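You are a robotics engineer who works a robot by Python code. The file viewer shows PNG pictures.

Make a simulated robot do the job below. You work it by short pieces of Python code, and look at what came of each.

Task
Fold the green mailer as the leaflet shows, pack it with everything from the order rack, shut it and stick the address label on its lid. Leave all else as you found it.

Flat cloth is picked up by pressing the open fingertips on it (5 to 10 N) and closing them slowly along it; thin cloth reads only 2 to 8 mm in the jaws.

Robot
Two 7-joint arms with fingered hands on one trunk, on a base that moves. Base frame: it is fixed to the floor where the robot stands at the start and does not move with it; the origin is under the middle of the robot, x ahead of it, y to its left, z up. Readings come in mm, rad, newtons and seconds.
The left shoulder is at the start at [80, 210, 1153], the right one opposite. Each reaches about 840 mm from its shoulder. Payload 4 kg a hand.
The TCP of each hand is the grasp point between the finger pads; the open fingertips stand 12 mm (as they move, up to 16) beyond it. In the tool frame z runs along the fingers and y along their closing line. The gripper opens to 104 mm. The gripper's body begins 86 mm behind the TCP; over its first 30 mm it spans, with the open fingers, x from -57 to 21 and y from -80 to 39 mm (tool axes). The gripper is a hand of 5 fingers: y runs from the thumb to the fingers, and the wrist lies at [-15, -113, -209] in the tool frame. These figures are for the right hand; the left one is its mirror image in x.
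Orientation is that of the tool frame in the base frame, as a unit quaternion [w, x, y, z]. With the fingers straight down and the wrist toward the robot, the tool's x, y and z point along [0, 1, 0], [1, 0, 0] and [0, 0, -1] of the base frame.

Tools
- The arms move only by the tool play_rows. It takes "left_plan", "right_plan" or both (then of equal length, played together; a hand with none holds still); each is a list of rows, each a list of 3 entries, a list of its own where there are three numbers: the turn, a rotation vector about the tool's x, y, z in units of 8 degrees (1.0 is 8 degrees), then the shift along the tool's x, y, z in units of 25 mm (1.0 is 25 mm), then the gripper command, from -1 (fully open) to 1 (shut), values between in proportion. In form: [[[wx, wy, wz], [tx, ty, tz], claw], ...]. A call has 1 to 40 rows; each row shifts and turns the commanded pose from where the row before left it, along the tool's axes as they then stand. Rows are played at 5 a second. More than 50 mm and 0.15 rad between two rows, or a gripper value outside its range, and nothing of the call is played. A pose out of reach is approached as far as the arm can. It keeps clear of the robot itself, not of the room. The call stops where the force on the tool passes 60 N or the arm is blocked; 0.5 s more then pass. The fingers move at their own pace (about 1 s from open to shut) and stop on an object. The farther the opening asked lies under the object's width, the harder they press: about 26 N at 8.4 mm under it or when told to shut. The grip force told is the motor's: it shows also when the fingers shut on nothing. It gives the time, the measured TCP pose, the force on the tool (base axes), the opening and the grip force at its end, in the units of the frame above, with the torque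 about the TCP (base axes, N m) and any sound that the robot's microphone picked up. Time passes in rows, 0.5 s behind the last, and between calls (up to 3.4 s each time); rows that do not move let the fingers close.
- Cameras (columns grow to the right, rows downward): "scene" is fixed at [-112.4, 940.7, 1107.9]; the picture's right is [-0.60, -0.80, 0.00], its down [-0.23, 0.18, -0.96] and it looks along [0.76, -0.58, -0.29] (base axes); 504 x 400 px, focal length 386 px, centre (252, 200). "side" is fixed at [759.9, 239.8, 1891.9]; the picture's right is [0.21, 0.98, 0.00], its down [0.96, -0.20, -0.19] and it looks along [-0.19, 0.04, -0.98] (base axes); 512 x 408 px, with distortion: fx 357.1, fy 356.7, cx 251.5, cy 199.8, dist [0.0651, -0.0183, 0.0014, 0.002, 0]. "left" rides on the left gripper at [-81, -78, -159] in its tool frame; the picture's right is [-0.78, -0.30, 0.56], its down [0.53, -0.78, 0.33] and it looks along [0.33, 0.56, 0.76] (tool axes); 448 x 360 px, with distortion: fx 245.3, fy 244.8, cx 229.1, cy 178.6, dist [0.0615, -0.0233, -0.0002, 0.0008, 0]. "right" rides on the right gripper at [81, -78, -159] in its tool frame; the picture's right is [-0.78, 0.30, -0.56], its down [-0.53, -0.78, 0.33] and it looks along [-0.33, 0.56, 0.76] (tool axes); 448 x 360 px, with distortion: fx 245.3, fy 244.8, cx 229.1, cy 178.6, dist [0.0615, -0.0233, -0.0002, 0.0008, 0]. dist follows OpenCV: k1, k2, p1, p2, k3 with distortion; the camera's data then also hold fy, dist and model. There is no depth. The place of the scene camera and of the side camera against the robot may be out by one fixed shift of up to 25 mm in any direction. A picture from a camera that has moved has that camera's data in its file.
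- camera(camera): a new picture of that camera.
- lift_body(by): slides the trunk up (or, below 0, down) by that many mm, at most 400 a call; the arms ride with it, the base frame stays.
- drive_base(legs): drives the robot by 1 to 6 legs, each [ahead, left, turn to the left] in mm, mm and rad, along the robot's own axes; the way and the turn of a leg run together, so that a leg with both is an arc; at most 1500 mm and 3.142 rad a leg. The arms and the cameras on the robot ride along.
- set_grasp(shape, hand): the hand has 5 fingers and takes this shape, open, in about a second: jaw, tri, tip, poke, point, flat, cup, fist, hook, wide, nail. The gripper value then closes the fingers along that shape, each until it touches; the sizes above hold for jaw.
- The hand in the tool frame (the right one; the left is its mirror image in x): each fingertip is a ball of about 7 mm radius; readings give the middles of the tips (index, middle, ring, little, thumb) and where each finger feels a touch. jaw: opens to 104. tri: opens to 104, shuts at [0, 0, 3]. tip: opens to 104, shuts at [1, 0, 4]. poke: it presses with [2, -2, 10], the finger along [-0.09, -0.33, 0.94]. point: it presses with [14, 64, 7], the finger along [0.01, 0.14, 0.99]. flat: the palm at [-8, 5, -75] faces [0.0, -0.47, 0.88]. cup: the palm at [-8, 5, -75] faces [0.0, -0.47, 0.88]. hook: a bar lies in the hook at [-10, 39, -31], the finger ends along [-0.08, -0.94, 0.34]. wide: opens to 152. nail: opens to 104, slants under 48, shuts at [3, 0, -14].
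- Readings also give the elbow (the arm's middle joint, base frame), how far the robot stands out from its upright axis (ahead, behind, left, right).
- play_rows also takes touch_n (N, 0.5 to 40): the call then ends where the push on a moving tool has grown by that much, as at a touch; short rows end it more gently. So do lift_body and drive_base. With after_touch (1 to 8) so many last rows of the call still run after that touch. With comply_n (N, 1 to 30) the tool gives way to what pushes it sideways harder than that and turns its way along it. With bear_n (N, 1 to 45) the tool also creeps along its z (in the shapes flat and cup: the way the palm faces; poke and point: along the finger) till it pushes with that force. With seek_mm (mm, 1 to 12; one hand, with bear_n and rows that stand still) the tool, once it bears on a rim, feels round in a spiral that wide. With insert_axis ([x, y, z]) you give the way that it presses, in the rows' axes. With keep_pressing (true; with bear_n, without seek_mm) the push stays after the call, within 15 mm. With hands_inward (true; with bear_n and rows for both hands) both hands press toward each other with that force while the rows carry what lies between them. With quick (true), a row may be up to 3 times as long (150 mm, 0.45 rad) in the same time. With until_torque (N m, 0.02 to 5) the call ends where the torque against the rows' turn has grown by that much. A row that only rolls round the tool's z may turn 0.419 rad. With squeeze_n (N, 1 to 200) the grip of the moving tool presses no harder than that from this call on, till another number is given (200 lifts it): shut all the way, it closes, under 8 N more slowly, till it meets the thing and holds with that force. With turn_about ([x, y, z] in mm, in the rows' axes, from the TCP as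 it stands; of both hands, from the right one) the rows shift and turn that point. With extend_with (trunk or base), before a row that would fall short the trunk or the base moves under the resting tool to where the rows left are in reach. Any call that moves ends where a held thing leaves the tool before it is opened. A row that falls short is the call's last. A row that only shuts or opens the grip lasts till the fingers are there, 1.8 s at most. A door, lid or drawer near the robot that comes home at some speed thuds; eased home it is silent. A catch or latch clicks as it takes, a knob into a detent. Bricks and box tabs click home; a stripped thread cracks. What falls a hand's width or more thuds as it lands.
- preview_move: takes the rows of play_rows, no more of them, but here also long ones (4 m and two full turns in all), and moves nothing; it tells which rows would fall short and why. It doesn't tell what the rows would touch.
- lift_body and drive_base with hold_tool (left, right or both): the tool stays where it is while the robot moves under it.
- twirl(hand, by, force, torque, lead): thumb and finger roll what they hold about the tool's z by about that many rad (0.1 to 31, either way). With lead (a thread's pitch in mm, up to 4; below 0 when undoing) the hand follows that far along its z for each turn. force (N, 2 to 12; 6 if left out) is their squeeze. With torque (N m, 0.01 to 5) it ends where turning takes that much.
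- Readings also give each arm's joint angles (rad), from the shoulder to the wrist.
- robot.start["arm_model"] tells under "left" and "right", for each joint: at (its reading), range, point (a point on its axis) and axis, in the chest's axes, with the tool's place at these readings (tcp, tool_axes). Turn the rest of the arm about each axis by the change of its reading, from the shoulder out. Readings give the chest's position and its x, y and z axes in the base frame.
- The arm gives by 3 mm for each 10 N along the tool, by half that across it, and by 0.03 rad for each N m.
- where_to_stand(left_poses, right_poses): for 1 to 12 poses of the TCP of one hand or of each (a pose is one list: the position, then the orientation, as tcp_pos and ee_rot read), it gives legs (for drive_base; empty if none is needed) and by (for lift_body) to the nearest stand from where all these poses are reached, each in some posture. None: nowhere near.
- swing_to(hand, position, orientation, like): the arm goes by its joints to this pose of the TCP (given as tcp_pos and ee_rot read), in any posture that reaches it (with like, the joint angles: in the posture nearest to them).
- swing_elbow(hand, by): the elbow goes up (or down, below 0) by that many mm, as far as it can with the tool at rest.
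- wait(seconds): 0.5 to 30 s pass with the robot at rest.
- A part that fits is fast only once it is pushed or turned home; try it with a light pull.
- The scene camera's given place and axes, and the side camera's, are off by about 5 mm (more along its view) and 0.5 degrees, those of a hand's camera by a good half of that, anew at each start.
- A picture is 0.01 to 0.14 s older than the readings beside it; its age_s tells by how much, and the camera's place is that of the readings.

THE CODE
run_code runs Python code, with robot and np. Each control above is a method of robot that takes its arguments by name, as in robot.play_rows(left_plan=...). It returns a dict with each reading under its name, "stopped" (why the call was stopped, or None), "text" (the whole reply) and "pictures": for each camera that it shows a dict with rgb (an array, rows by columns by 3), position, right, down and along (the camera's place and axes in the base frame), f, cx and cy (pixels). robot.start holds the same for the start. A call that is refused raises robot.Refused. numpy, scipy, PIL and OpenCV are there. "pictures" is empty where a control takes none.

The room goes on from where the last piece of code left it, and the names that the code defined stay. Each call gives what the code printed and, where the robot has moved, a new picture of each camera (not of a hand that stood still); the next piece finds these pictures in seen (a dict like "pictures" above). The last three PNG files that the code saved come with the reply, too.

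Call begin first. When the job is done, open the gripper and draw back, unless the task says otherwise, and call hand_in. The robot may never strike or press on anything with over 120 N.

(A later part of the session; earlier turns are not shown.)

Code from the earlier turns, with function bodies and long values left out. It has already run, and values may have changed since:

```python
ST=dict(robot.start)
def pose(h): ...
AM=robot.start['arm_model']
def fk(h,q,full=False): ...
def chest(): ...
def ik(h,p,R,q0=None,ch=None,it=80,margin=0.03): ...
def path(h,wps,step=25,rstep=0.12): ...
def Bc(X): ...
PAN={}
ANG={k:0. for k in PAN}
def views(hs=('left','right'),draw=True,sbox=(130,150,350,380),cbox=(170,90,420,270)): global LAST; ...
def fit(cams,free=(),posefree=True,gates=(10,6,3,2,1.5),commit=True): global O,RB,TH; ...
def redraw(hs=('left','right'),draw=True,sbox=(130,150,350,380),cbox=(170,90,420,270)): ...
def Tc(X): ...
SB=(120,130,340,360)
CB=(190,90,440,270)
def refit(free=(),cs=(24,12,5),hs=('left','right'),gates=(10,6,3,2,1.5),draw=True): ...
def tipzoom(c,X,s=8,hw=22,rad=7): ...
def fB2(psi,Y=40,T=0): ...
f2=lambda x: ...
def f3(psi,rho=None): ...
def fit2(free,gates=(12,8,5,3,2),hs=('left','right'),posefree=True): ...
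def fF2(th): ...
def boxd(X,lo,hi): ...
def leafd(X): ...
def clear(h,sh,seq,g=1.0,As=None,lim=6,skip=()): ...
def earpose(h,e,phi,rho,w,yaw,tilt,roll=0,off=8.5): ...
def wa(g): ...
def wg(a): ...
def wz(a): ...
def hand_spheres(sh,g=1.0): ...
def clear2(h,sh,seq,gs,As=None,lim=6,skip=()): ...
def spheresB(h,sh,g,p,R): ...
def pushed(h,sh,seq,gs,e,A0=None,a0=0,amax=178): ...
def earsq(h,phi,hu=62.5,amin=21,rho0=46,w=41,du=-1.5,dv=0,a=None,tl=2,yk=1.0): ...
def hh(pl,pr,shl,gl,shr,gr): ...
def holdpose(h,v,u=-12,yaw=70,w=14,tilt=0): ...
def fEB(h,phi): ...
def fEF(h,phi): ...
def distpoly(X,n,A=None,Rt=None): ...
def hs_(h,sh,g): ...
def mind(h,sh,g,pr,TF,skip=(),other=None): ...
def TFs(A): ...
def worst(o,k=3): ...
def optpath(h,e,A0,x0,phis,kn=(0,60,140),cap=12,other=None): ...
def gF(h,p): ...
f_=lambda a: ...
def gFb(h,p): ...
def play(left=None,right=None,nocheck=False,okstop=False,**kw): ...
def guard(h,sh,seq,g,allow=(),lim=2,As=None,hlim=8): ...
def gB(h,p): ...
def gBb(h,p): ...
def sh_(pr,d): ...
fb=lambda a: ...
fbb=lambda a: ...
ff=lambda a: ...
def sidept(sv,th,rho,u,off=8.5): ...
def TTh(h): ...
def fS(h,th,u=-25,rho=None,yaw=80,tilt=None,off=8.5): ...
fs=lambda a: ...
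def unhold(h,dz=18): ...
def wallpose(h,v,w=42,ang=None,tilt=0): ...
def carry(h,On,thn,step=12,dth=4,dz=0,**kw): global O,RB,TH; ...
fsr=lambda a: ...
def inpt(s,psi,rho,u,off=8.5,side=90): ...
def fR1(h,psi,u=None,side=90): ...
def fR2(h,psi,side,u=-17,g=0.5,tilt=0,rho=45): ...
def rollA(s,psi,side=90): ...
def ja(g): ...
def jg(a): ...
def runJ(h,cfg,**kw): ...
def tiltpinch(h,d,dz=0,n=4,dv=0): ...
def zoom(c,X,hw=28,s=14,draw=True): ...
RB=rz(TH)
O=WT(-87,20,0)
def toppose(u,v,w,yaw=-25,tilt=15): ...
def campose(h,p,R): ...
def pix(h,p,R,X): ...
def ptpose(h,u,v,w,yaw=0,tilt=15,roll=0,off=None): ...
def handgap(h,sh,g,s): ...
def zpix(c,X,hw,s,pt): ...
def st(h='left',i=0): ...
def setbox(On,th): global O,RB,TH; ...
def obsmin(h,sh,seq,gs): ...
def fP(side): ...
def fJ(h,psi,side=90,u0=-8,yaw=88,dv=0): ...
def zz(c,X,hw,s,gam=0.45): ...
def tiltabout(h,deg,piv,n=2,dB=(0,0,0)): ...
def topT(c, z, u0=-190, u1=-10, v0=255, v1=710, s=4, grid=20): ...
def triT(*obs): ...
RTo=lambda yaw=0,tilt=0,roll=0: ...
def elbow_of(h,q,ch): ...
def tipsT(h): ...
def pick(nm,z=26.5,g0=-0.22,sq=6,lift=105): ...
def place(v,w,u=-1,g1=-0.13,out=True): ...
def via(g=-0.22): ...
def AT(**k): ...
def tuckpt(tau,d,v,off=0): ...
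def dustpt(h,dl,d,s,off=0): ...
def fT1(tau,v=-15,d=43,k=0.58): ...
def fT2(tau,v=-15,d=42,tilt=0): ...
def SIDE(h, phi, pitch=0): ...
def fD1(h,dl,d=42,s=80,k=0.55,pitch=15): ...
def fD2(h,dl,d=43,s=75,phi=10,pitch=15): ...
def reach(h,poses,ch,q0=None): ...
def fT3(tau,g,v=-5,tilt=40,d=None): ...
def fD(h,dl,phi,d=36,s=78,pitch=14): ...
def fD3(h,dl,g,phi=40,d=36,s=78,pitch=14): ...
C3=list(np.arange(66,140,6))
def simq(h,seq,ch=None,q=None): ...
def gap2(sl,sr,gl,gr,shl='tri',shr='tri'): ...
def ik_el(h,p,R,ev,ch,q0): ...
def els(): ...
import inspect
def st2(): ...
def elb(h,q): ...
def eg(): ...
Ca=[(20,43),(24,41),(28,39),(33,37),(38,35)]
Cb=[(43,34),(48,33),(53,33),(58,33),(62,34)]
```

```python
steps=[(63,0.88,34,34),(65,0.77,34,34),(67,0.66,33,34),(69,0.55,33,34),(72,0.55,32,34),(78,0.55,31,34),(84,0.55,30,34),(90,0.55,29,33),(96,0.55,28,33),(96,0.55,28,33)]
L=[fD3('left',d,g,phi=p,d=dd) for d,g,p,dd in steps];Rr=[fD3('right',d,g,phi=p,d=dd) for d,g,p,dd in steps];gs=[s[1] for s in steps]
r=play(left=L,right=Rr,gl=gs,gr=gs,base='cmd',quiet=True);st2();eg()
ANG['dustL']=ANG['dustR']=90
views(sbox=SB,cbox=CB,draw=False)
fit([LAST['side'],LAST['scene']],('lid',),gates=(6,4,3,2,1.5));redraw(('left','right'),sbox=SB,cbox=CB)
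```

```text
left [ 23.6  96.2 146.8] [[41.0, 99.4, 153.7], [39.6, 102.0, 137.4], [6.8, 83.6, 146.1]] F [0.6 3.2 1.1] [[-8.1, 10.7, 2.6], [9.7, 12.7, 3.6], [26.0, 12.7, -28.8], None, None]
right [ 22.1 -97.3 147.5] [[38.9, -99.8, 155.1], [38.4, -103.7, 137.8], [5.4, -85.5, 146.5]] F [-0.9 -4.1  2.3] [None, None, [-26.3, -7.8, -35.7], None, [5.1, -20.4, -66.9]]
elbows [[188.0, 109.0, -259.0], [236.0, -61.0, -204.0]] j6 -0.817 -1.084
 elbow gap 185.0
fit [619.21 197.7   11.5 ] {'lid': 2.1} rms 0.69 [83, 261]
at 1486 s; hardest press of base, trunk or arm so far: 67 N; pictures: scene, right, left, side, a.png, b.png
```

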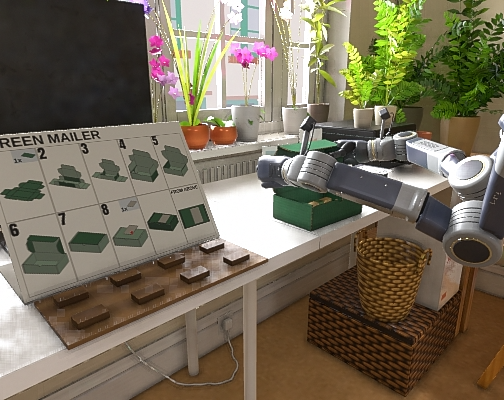

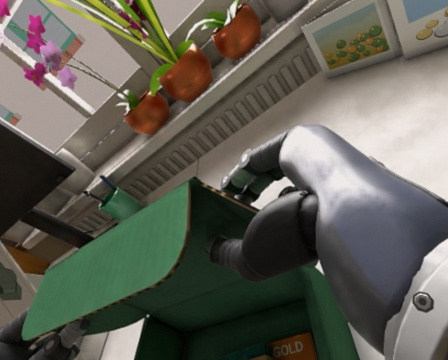

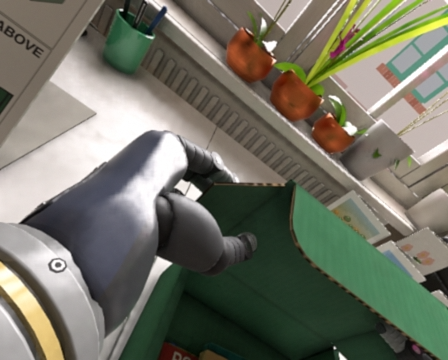

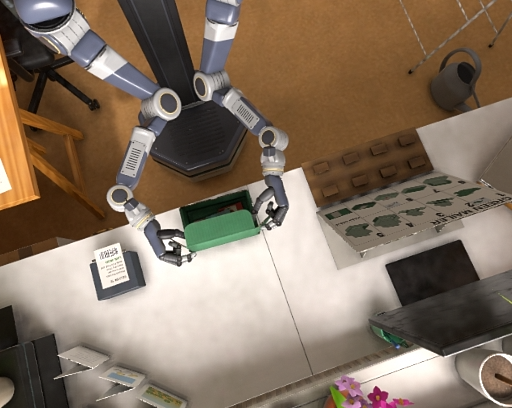

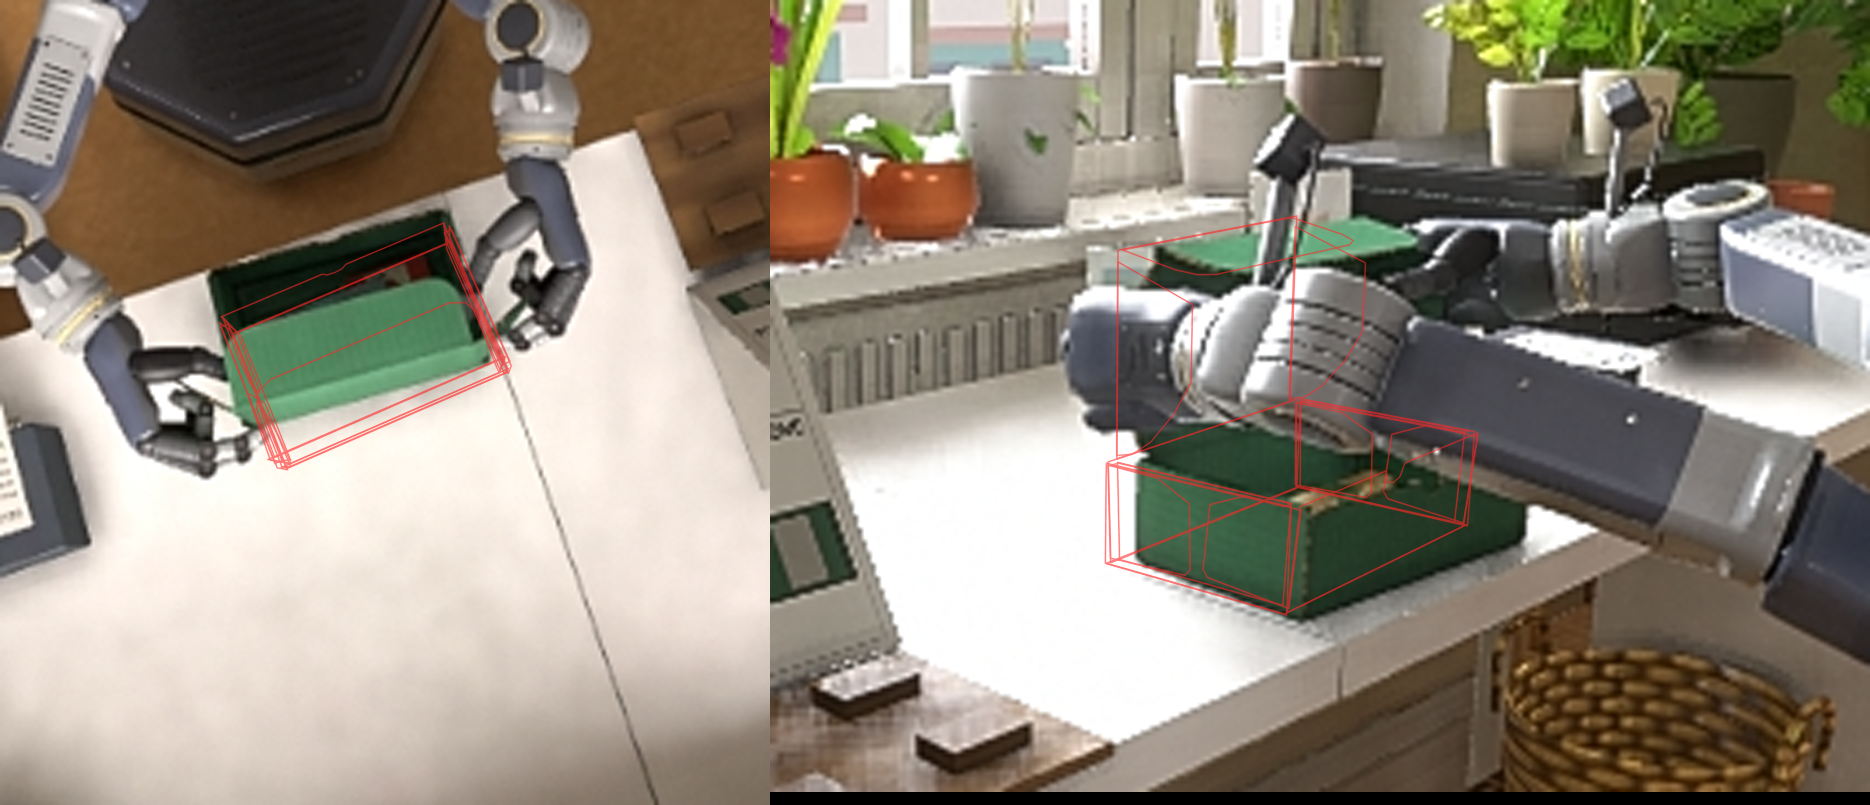

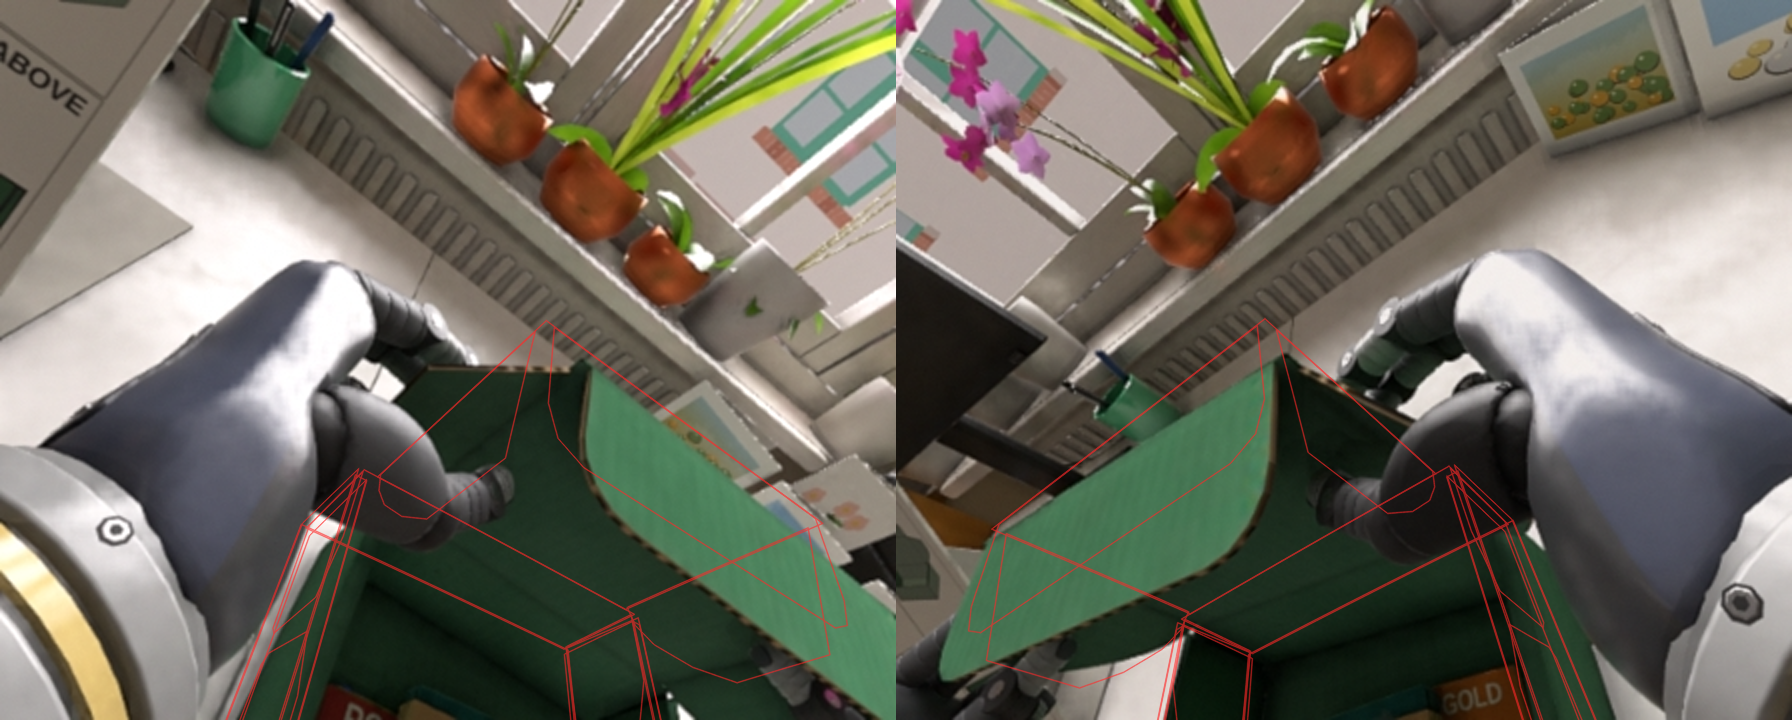

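```python
setbox((603,186,734.4),13.5);ANG['lid']=8;ANG['dustL']=25;ANG['dustR']=55
fit([LAST['side'],LAST['scene']],('lid',),gates=(12,8,6,4,3,2,1.5))
fit([LAST['left'],LAST['right']],('lid','dustL','dustR'),posefree=False,gates=(12,8,6,4,3,2))
fit(list(LAST.values()),('lid','dustL','dustR'),gates=(5,4,3,2,1.5))
redraw(('left','right'),sbox=SB,cbox=CB);print(Tc(O));st2()
```

```text
fit [594.54 190.28   6.13] {'lid': 0.6} rms 0.70 [289, 330]
fit [594.54 190.28   6.13] {'lid': -1.7, 'dustL': 26.4, 'dustR': 50.7} rms 0.92 [300, 226]
fit [593.32 191.83   4.39] {'lid': -2.6, 'dustL': 32.9, 'dustR': 47.0} rms 0.69 [276, 348, 291, 208]
[-79.15 -24.51   0.  ]
left [ 46.6 102.1 146.8] [[63.6, 107.2, 153.7], [61.9, 109.6, 137.4], [31.3, 87.8, 146.1]] F [0.3 3.3 1.1] [[-8.1, 10.7, 2.6], [9.7, 12.7, 3.6], [26.0, 12.7, -28.8], None, None]
right [ 66.  -90.5 147.5] [[83.0, -91.1, 155.1], [83.0, -95.0, 137.8], [48.2, -80.5, 146.5]] F [-0.4 -4.2  2.3] [None, None, [-26.3, -7.8, -35.7], None, [5.1, -20.4, -66.9]]
at 1486 s; hardest press of base, trunk or arm so far: 67 N; pictures: a.png, b.png
```

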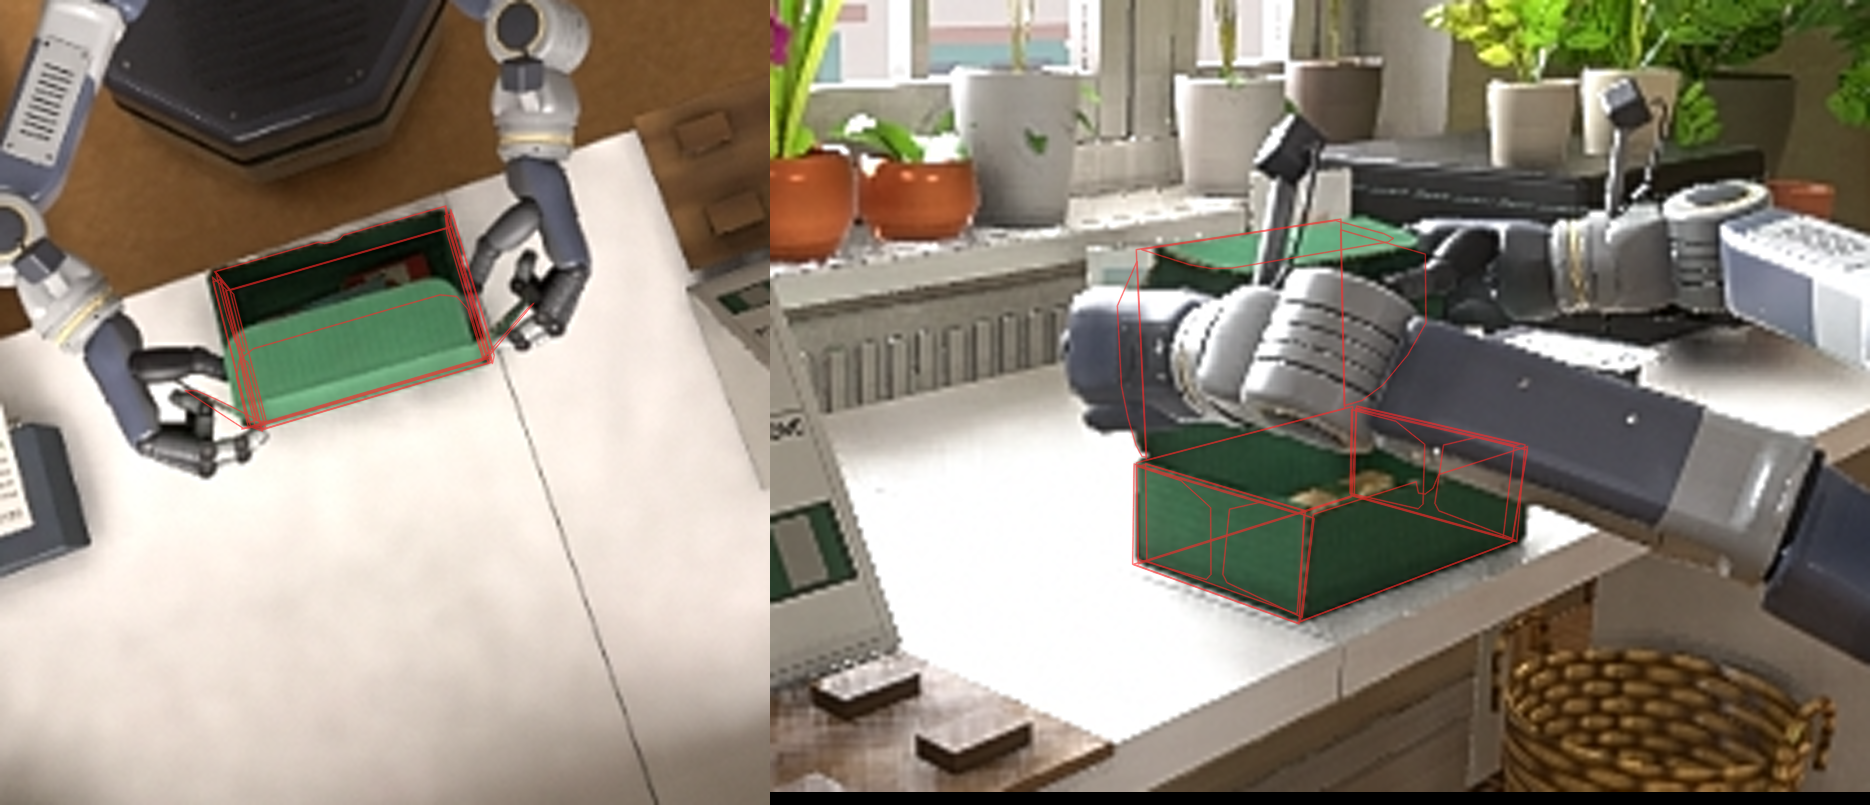

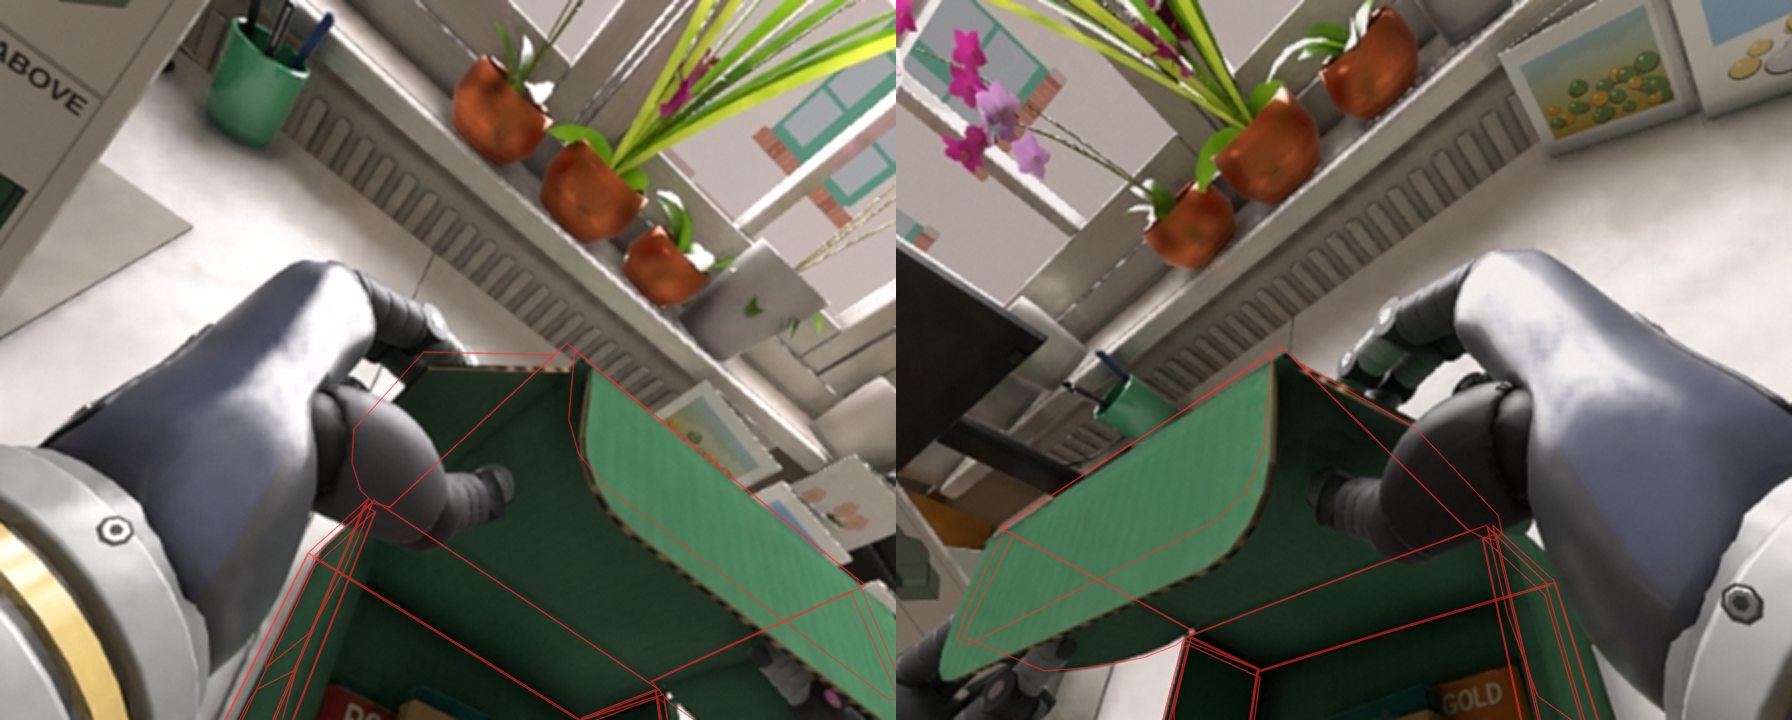

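```python
def off(h,dB,R=None):
    p,R0=pose(h);return (p+RB@np.array(dB,float),R0 if R is None else R)
pl,Rl=pose('left');pr,Rr_=pose('right')
L=path('left',[off('left',(6,22,0)),off('left',(0,62,0))],step=7);Rr=path('right',[off('right',(4,-24,0)),off('right',(-14,-66,0))],step=7)
r=play(left=L,right=Rr,gl=0.45,gr=0.45,quiet=True);st2();eg()
ANG['dustL']=28;ANG['dustR']=33;ANG['lid']=0
refit(('lid','dustL','dustR'),cs=None,gates=(10,8,6,4,3,2,1.5))
```

```text
left [ 48.7 161.3 147.4] [[69.4, 168.1, 154.0], [66.6, 172.4, 137.2], [31.6, 147.0, 146.7]] F [0.2 0.4 0.7] None
right [  52.8 -153.8  147.6] [[74.6, -156.5, 153.8], [72.9, -159.8, 138.4], [33.3, -142.7, 147.1]] F [-0.6 -1.1  0.1] None
elbows [[213.0, 123.0, -253.0], [256.0, -86.0, -211.0]] j6 -0.963 -1.253
 elbow gap 217.0
fit [596.78 188.64   3.2 ] {'lid': -4.6, 'dustL': 42.5, 'dustR': 37.0} rms 0.57 [243, 271, 267, 106]
T [-76.11 -28.1    0.  ] 3.2025020508746533
at 1489 s; hardest press of base, trunk or arm so far: 67 N; pictures: scene, right, left, side, a.png, b.png
```

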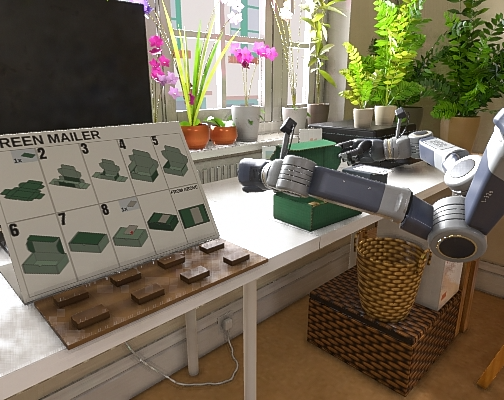

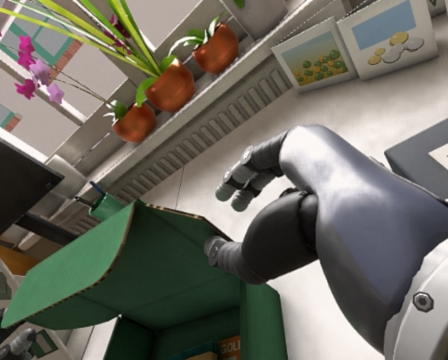

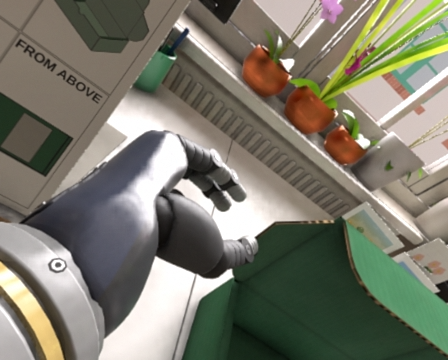

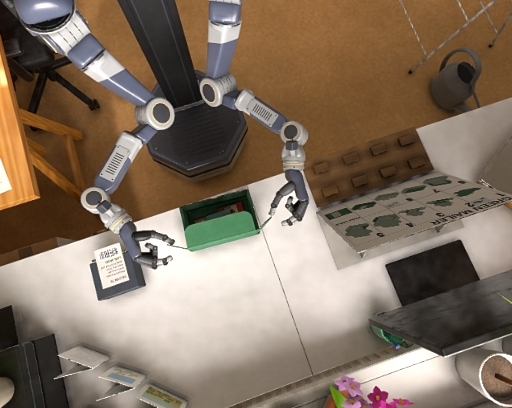

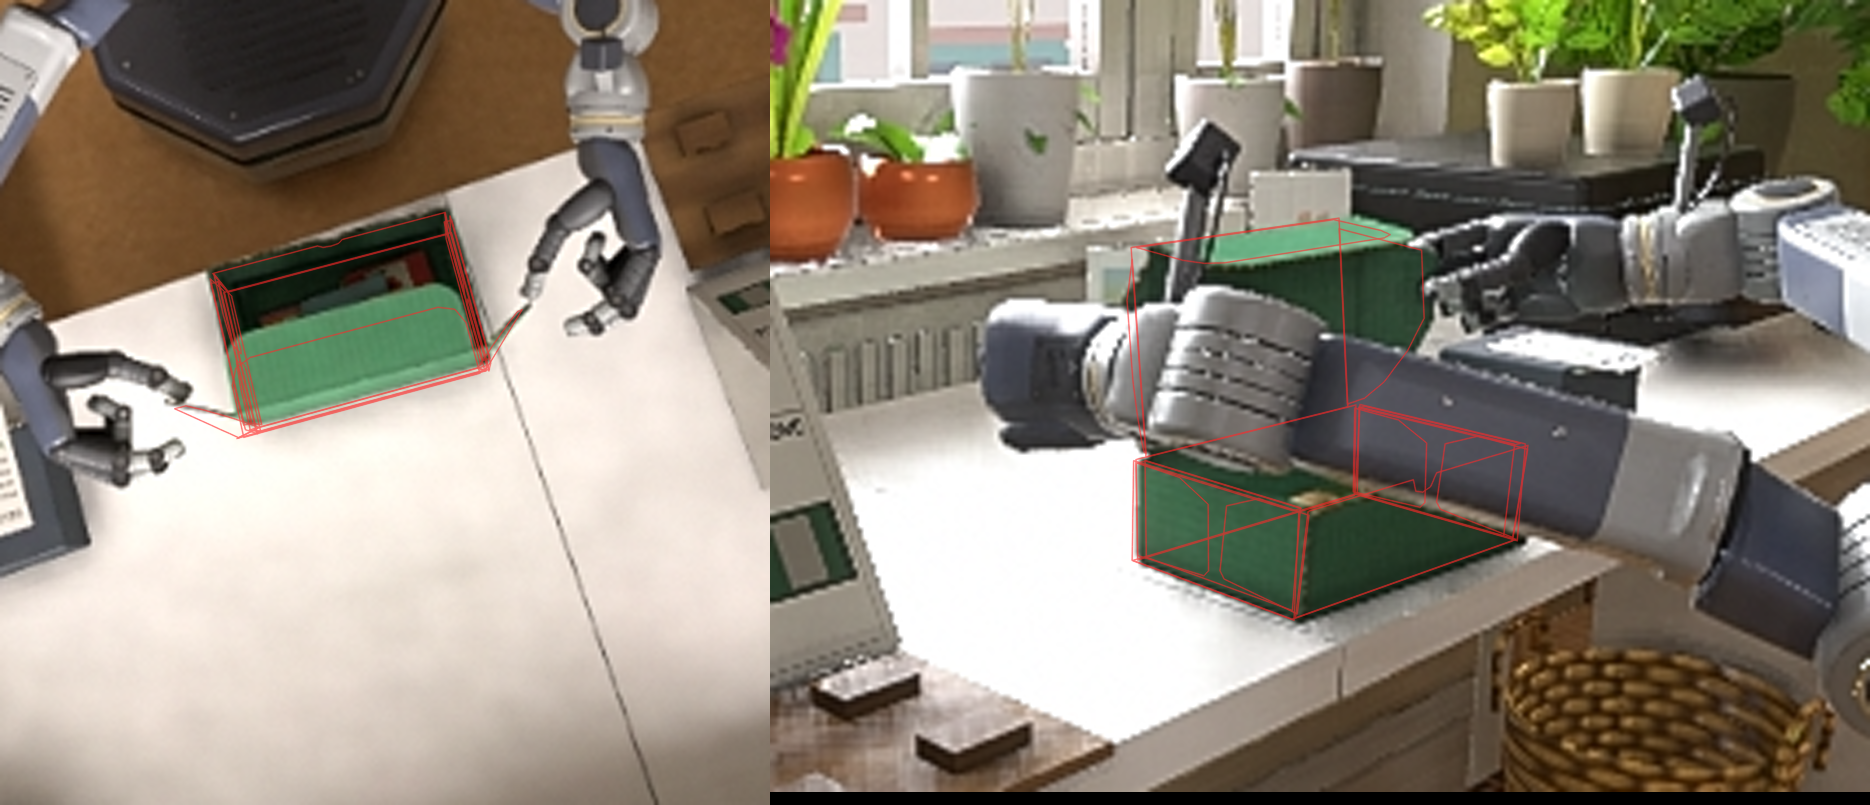

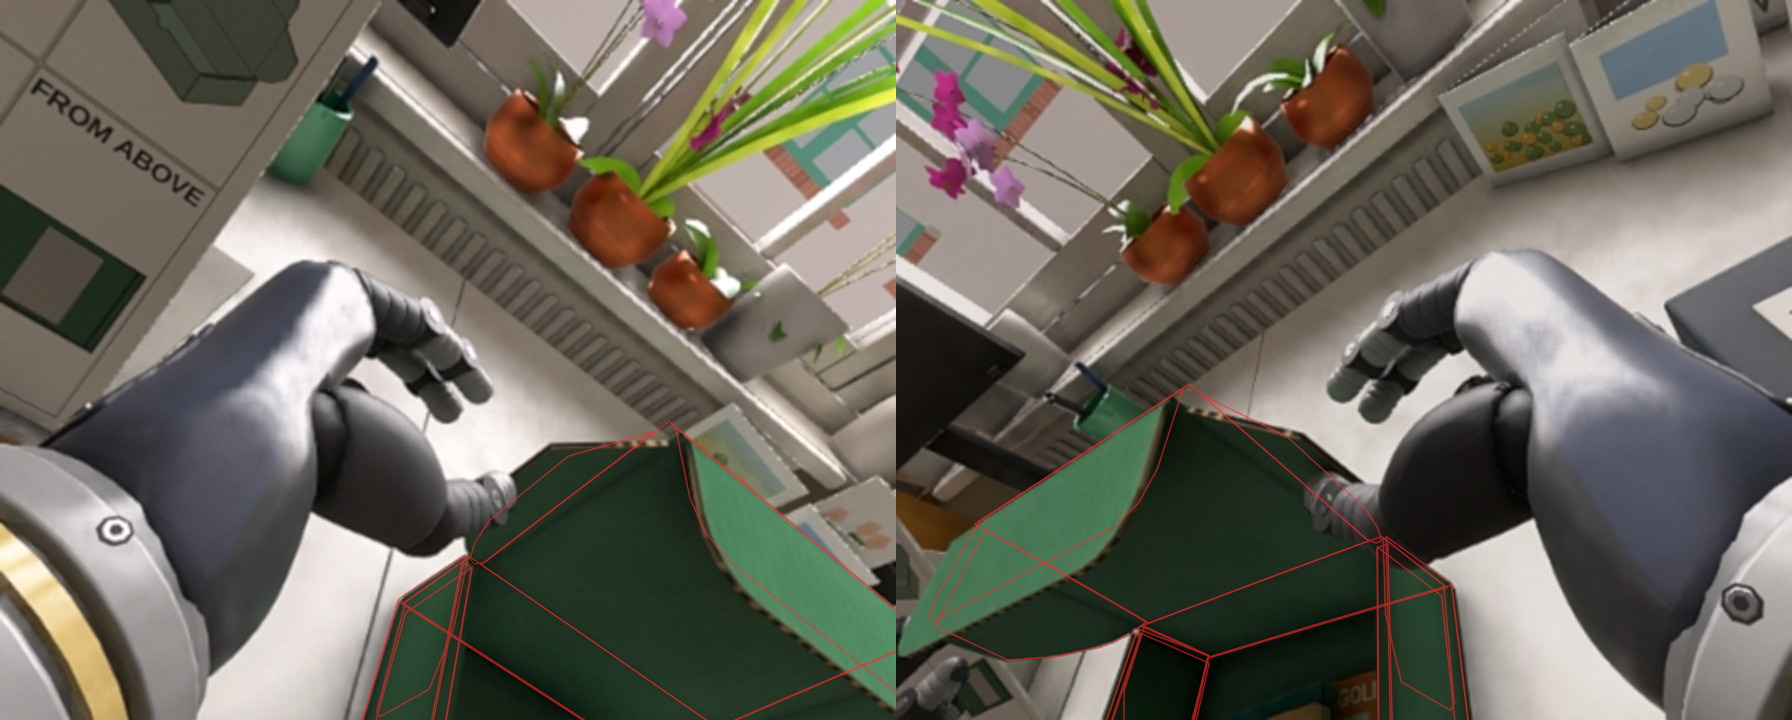

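```python
ANG.update(lid=4,dustL=28,dustR=28);setbox((595,189.5,734.4),4)
fit(list(LAST.values()),('lid','dustL','dustR'),gates=(5,4,3,2,1.5))
redraw(('left','right'),sbox=SB,cbox=CB);print(Tc(O));st2()
print(PAN['dustL'] if 'dustL' in PAN else PAN)
```

```text
fit [596.53 188.79   3.04] {'lid': 0.2, 'dustL': 35.0, 'dustR': 44.6} rms 0.61 [244, 294, 178, 110]
[-76.34 -27.92   0.  ]
left [ 41.8 165.6 147.4] [[62.4, 172.9, 154.0], [59.5, 177.1, 137.2], [25.1, 150.9, 146.7]] F [0.2 0.4 0.7] None
right [  53.3 -149.3  147.6] [[75.2, -151.5, 153.8], [73.5, -154.9, 138.4], [33.6, -138.7, 147.1]] F [-0.6 -1.1  0.1] None
('lid', (0, 95.2), (0, 1), [(131.7, 95.2), (134.7, 107.2), (144.7, 121.2), (164.7, 138.2), (185.7, 150.4), (231.7, 150.4), (250.7, 95.2)])
at 1489 s; hardest press of base, trunk or arm so far: 67 N; pictures: a.png, b.png
```

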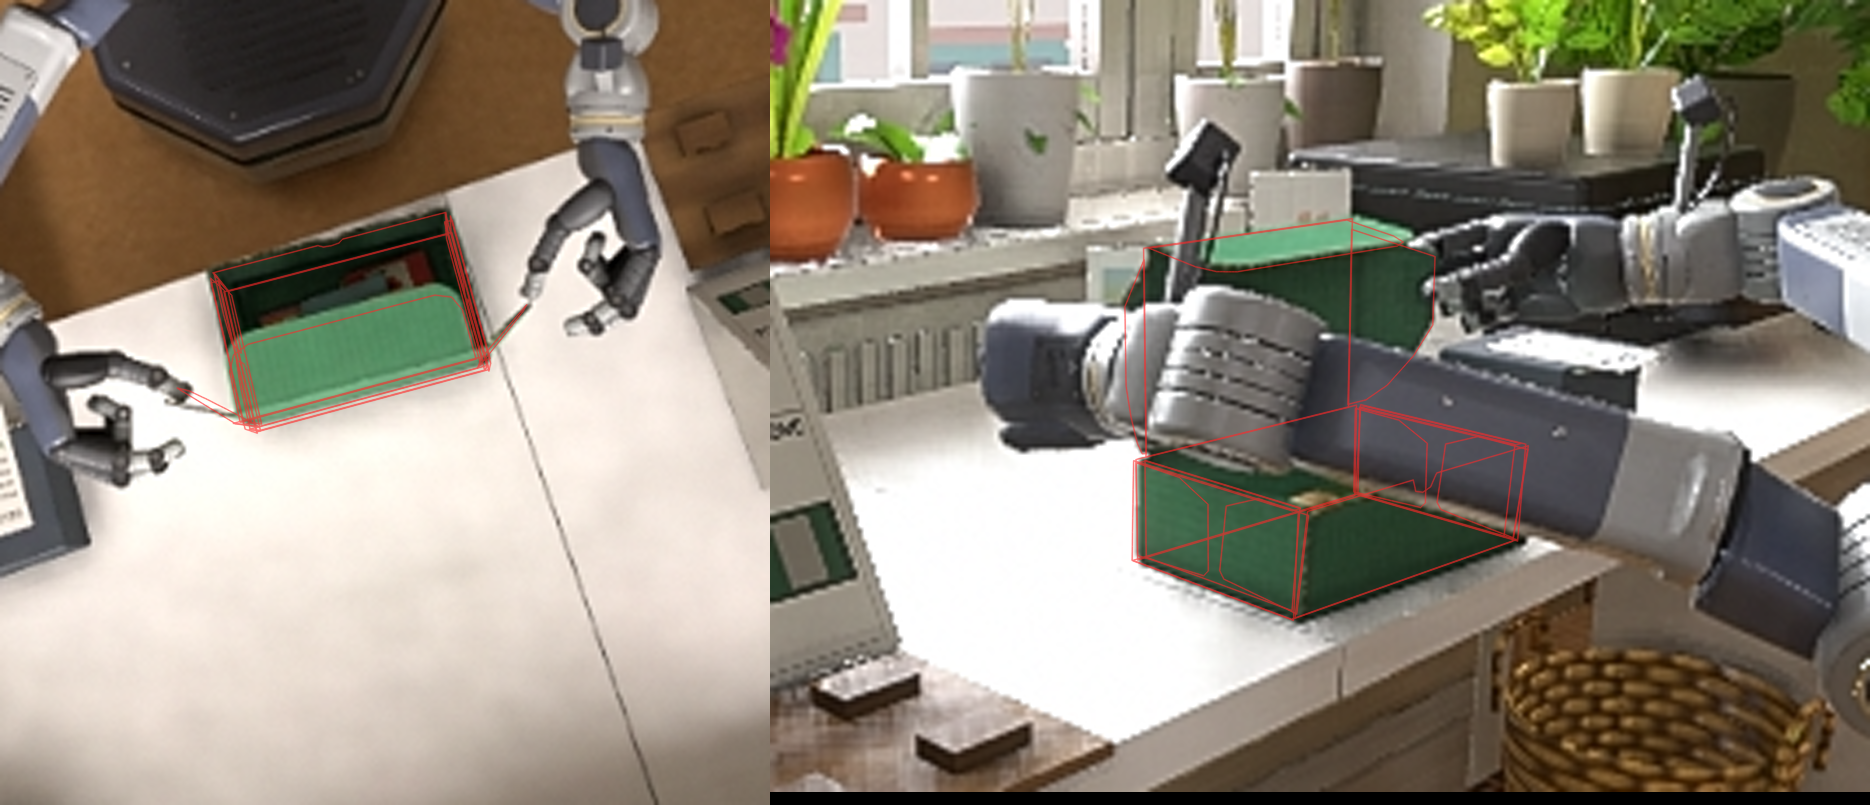

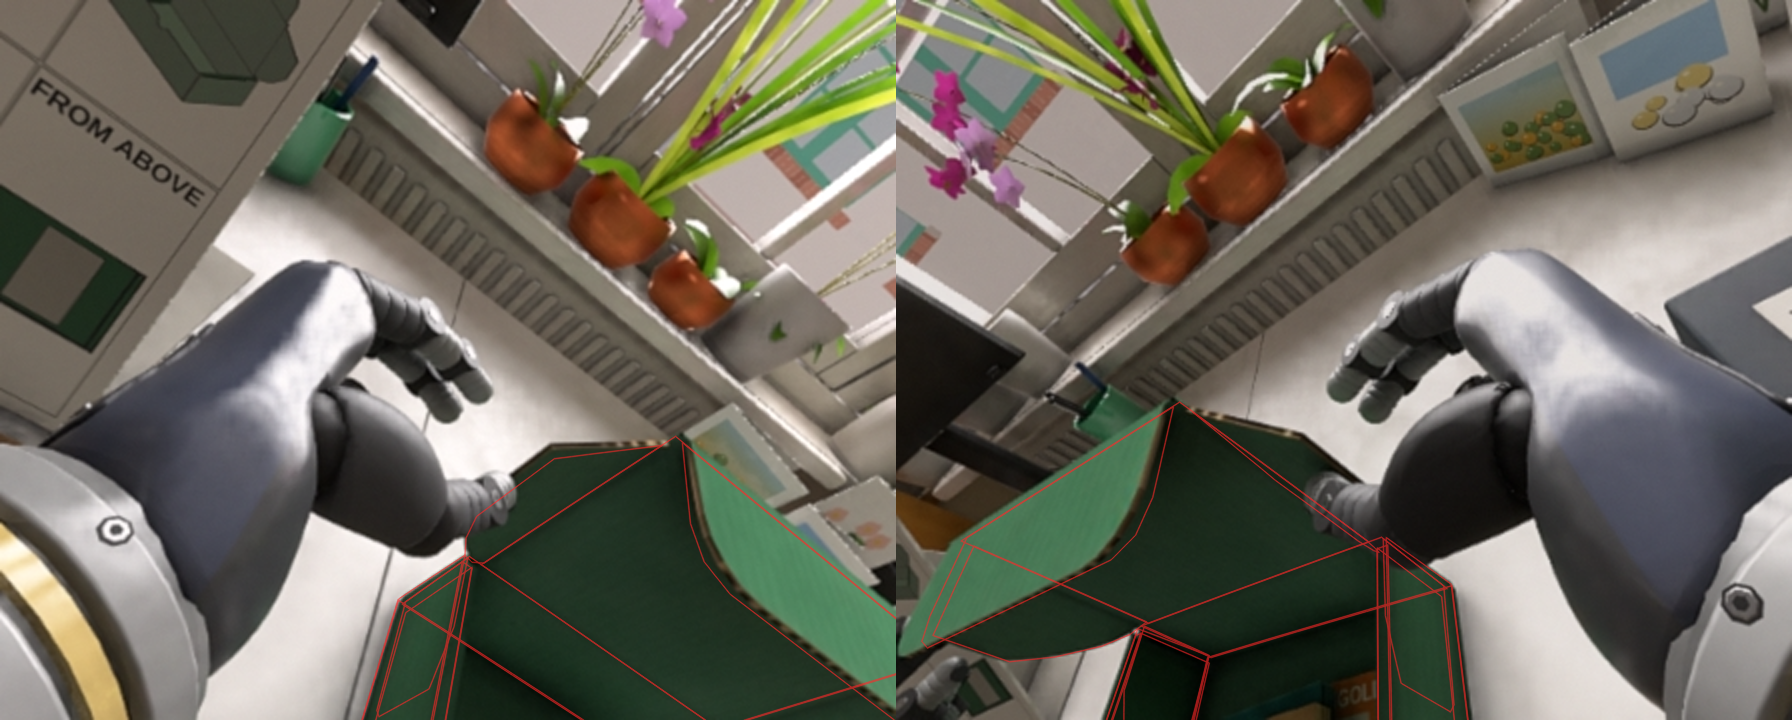

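```python
ANG.update(lid=2,dustL=28,dustR=29)
fit([LAST['left'],LAST['right']],('lid','dustL','dustR'),posefree=False,gates=(3,2,1.5))
redraw(('left','right'),sbox=SB,cbox=CB)
ANG.update(dustL=28,dustR=29)
L=path('left',[fD('left',28,30,d=42)],step=6);Rr=path('right',[fD('right',29,30,d=42)],step=6)
guard('left','tri',L,0.45,lim=-3);guard('right','tri',Rr,0.45,lim=-3)
print(Bc(L[-1][0]),Bc(Rr[-1][0]))
```

```text
fit [596.53 188.79   3.04] {'lid': 0.0, 'dustL': 35.2, 'dustR': 31.8} rms 0.50 [177, 114]
clear left {}
  hands (247.1, 'thumbtip', 'thumbtip', 5)
clear right {}
  hands (258.5, 'thumbtip', 'thumbtip', 2)
[ 49.75 135.04 144.98] [  49.11 -134.68  145.01]
at 1489 s; hardest press of base, trunk or arm so far: 67 N; pictures: a.png, b.png
```

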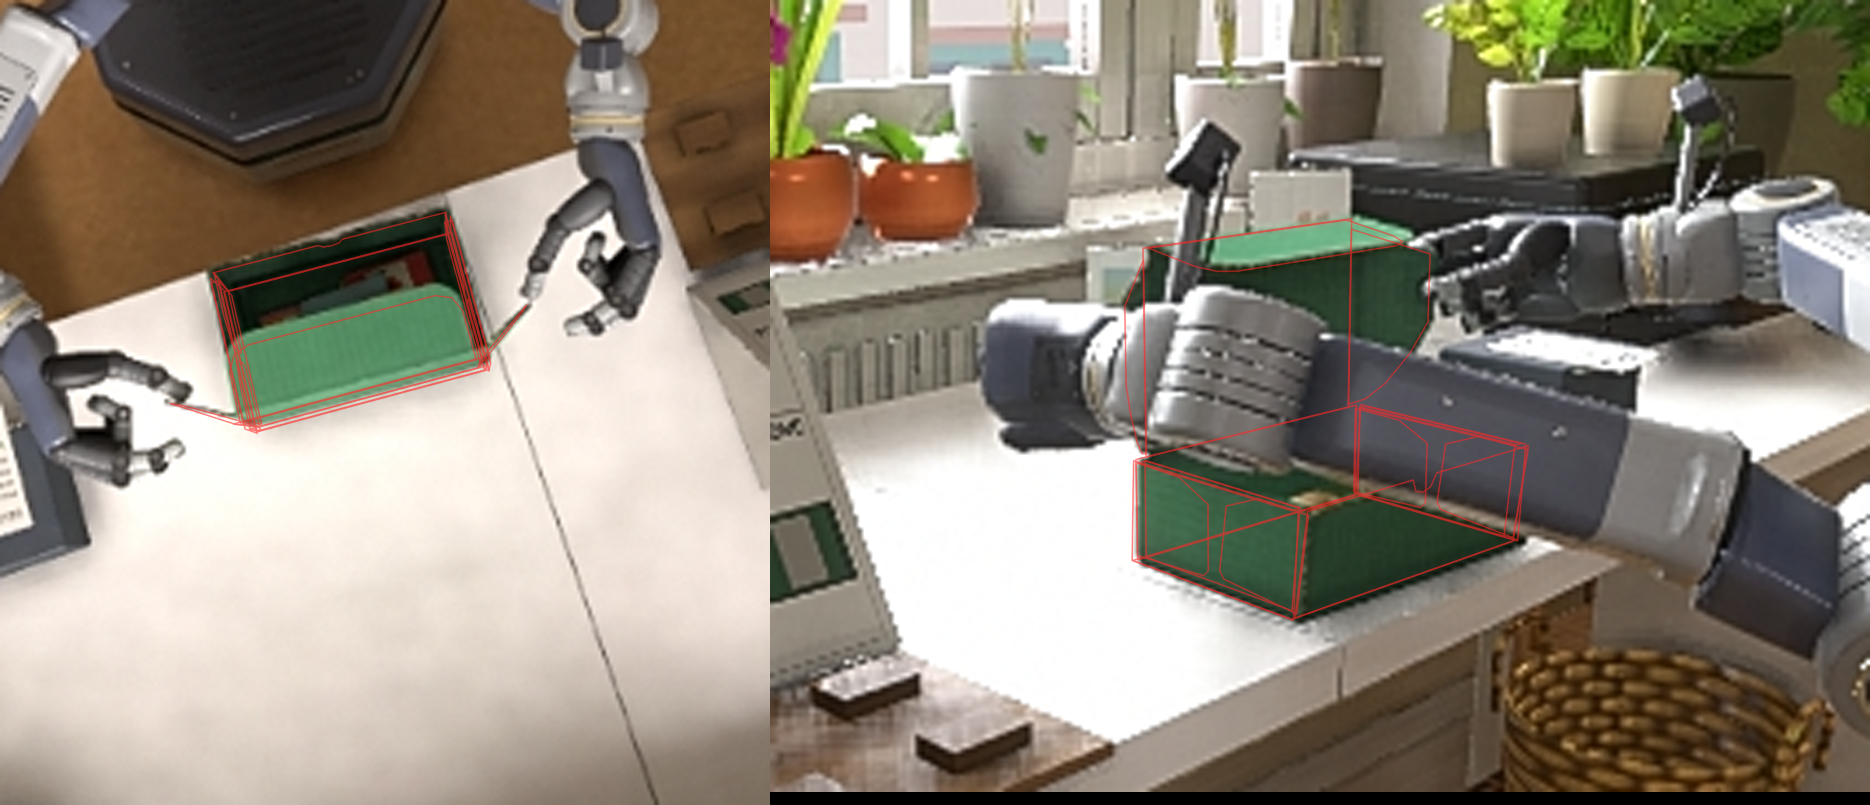

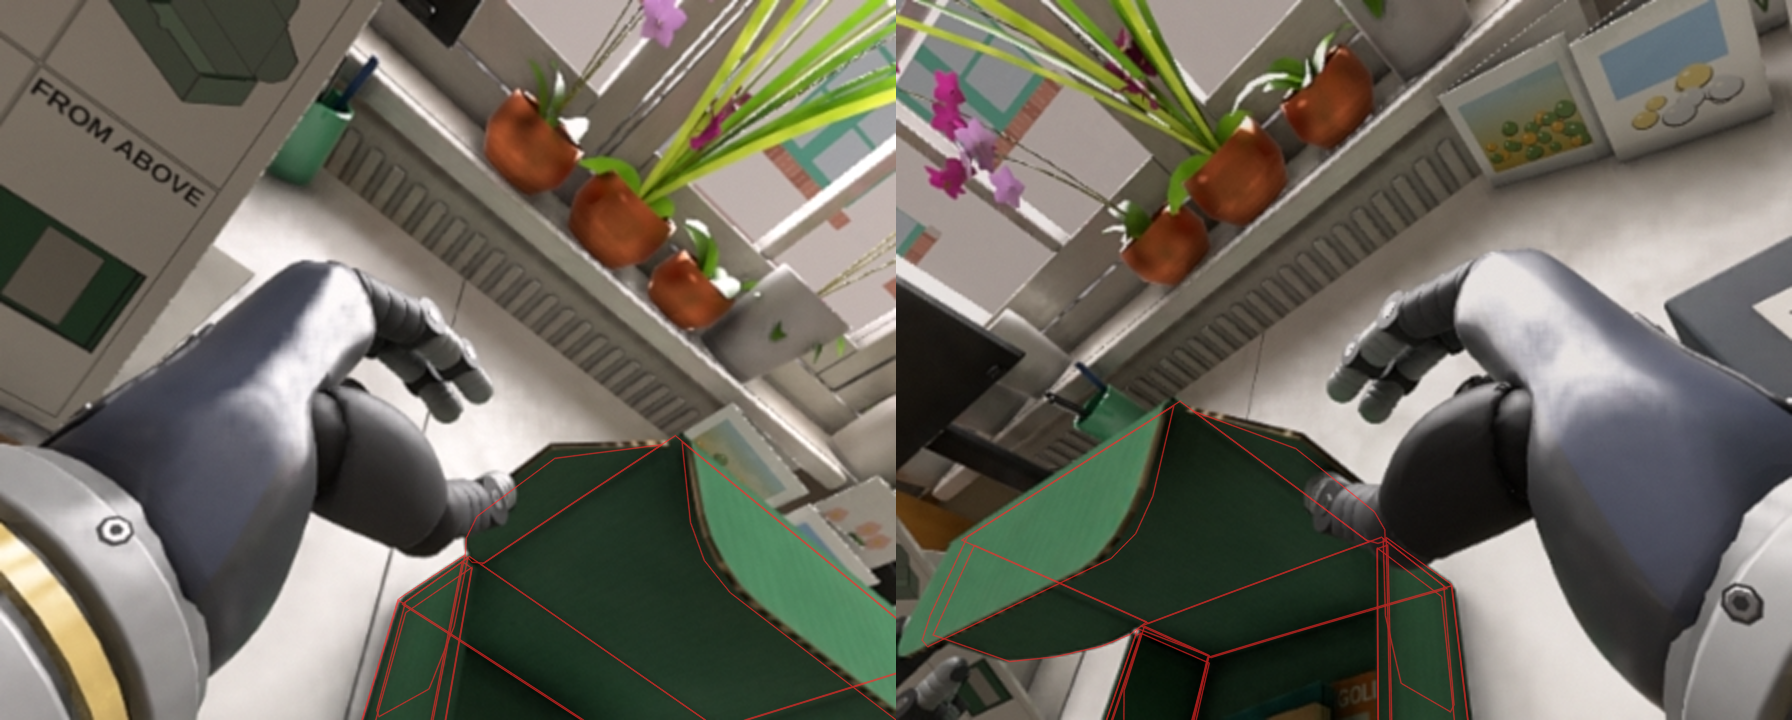

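```python
ANG.update(lid=1,dustL=30,dustR=30)
D=41
L=path('left',[fD('left',30,32,d=D)],step=6);Rr=path('right',[fD('right',30,32,d=D)],step=6)
r=play(left=L,right=Rr,quiet=True)
gs=[0.6,0.72,0.85,1,1,1,1]
r=play(left=[L[-1]]*7,right=[Rr[-1]]*7,gl=gs,gr=gs,squeeze_n=20,base='cmd',quiet=True);st2();eg()
print(ST['left_gripper_opening'] if 'left_gripper_opening' in ST else [k for k in ST])
views(sbox=SB,cbox=CB)
```

```text
left [ 47.1 134.5 144.5] [[56.6, 134.8, 151.2], [54.4, 138.7, 135.7], [44.2, 130.8, 145.8]] F [1.3 0.5 0.6] [[-8.4, 4.2, 2.3], [9.1, 3.3, 1.9], None, None, [-1.9, 0.1, 1.0]]
right [  47.8 -132.6  143. ] [[57.5, -133.0, 151.4], [55.0, -136.3, 133.6], [45.5, -129.2, 143.9]] F [0.  0.  0.7] [[9.1, 4.5, 2.8], [-9.0, 3.2, 2.1], None, None, [1.1, -0.1, 2.3]]
elbows [[212.0, 119.0, -253.0], [205.0, -51.0, -224.0]] j6 -0.962 -0.967
 elbow gap 172.0
['stopped', 'text', 't', 'left_tcp_pos', 'left_ee_rot', 'left_force', 'left_torque', 'left_width', 'left_finger_force', 'left_shape', 'left_fingertips', 'left_joint angles', 'left_elbow', 'right_tcp_pos', 'right_ee_rot', 'right_force', 'right_torque', 'right_width', 'right_finger_force', 'right_shape', 'right_fingertips', 'right_joint angles', 'right_elbow', 'trunk travel left (down, up)', 'robot x, y, heading', 'stands out', 'chest position', 'chest axes', 'pictures', 'arm_model', "left joints allow a turn about the tool's z of", "right joints allow a turn about the tool's z of", 'left_mean force', 'right_mean force', 'stopped in row 15 (right hand)', 'stopped in row 16 (right hand)', 'stopped in row 17 (right hand)', 'stopped in row 25 (right hand)', 'stopped in row 24 (right hand)', 'left hand out of reach, approached as far as the arm can', 'left_still pressing with', 'stopped in row 18 (right hand)', 'stopped in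 row 18 (left hand)', 'stopped in row 13 (right hand)', 'stopped in row 8 (left hand)', 'stopped in row 12 (left hand)', 'stopped in row 8 (right hand)', 'stopped in row 7 (left hand)', 'stopped in row 25 (left hand)', 'stopped in row 10 (right hand)', 'the left forearm leant on something, up to 61 N', 'hardest press of base, trunk or arm so far', 'stops so far', 'stopped in row 19 (left hand)', 'the left forearm leant on something, up to 69 N', 'stopped in row 2 (left hand)', 'the left forearm leant on something, up to 59 N', 'the left forearm leant on something, up to 51 N', 'the left forearm leant on something, up to 35 N', 'the left forearm leant on something, up to 38 N', 'the left forearm leant on something, up to 39 N', 'stopped in row 9 (right hand)', 'stopped in row 5 (right hand)', 'stopped in row 9 (left hand)', 'stopped in row 5 (left hand)', 'stopped in row 12 (right hand)', 'right_still pressing with', 'stopped in row 2 (right hand)', 'stopped in row 10 (left hand)', 'heard', 'stopped in row 6 (left hand)', 'left_touch', 'right_touch']
at 1493 s; hardest press of base, trunk or arm so far: 67 N; pictures: scene, right, left, side, a.png, b.png
```

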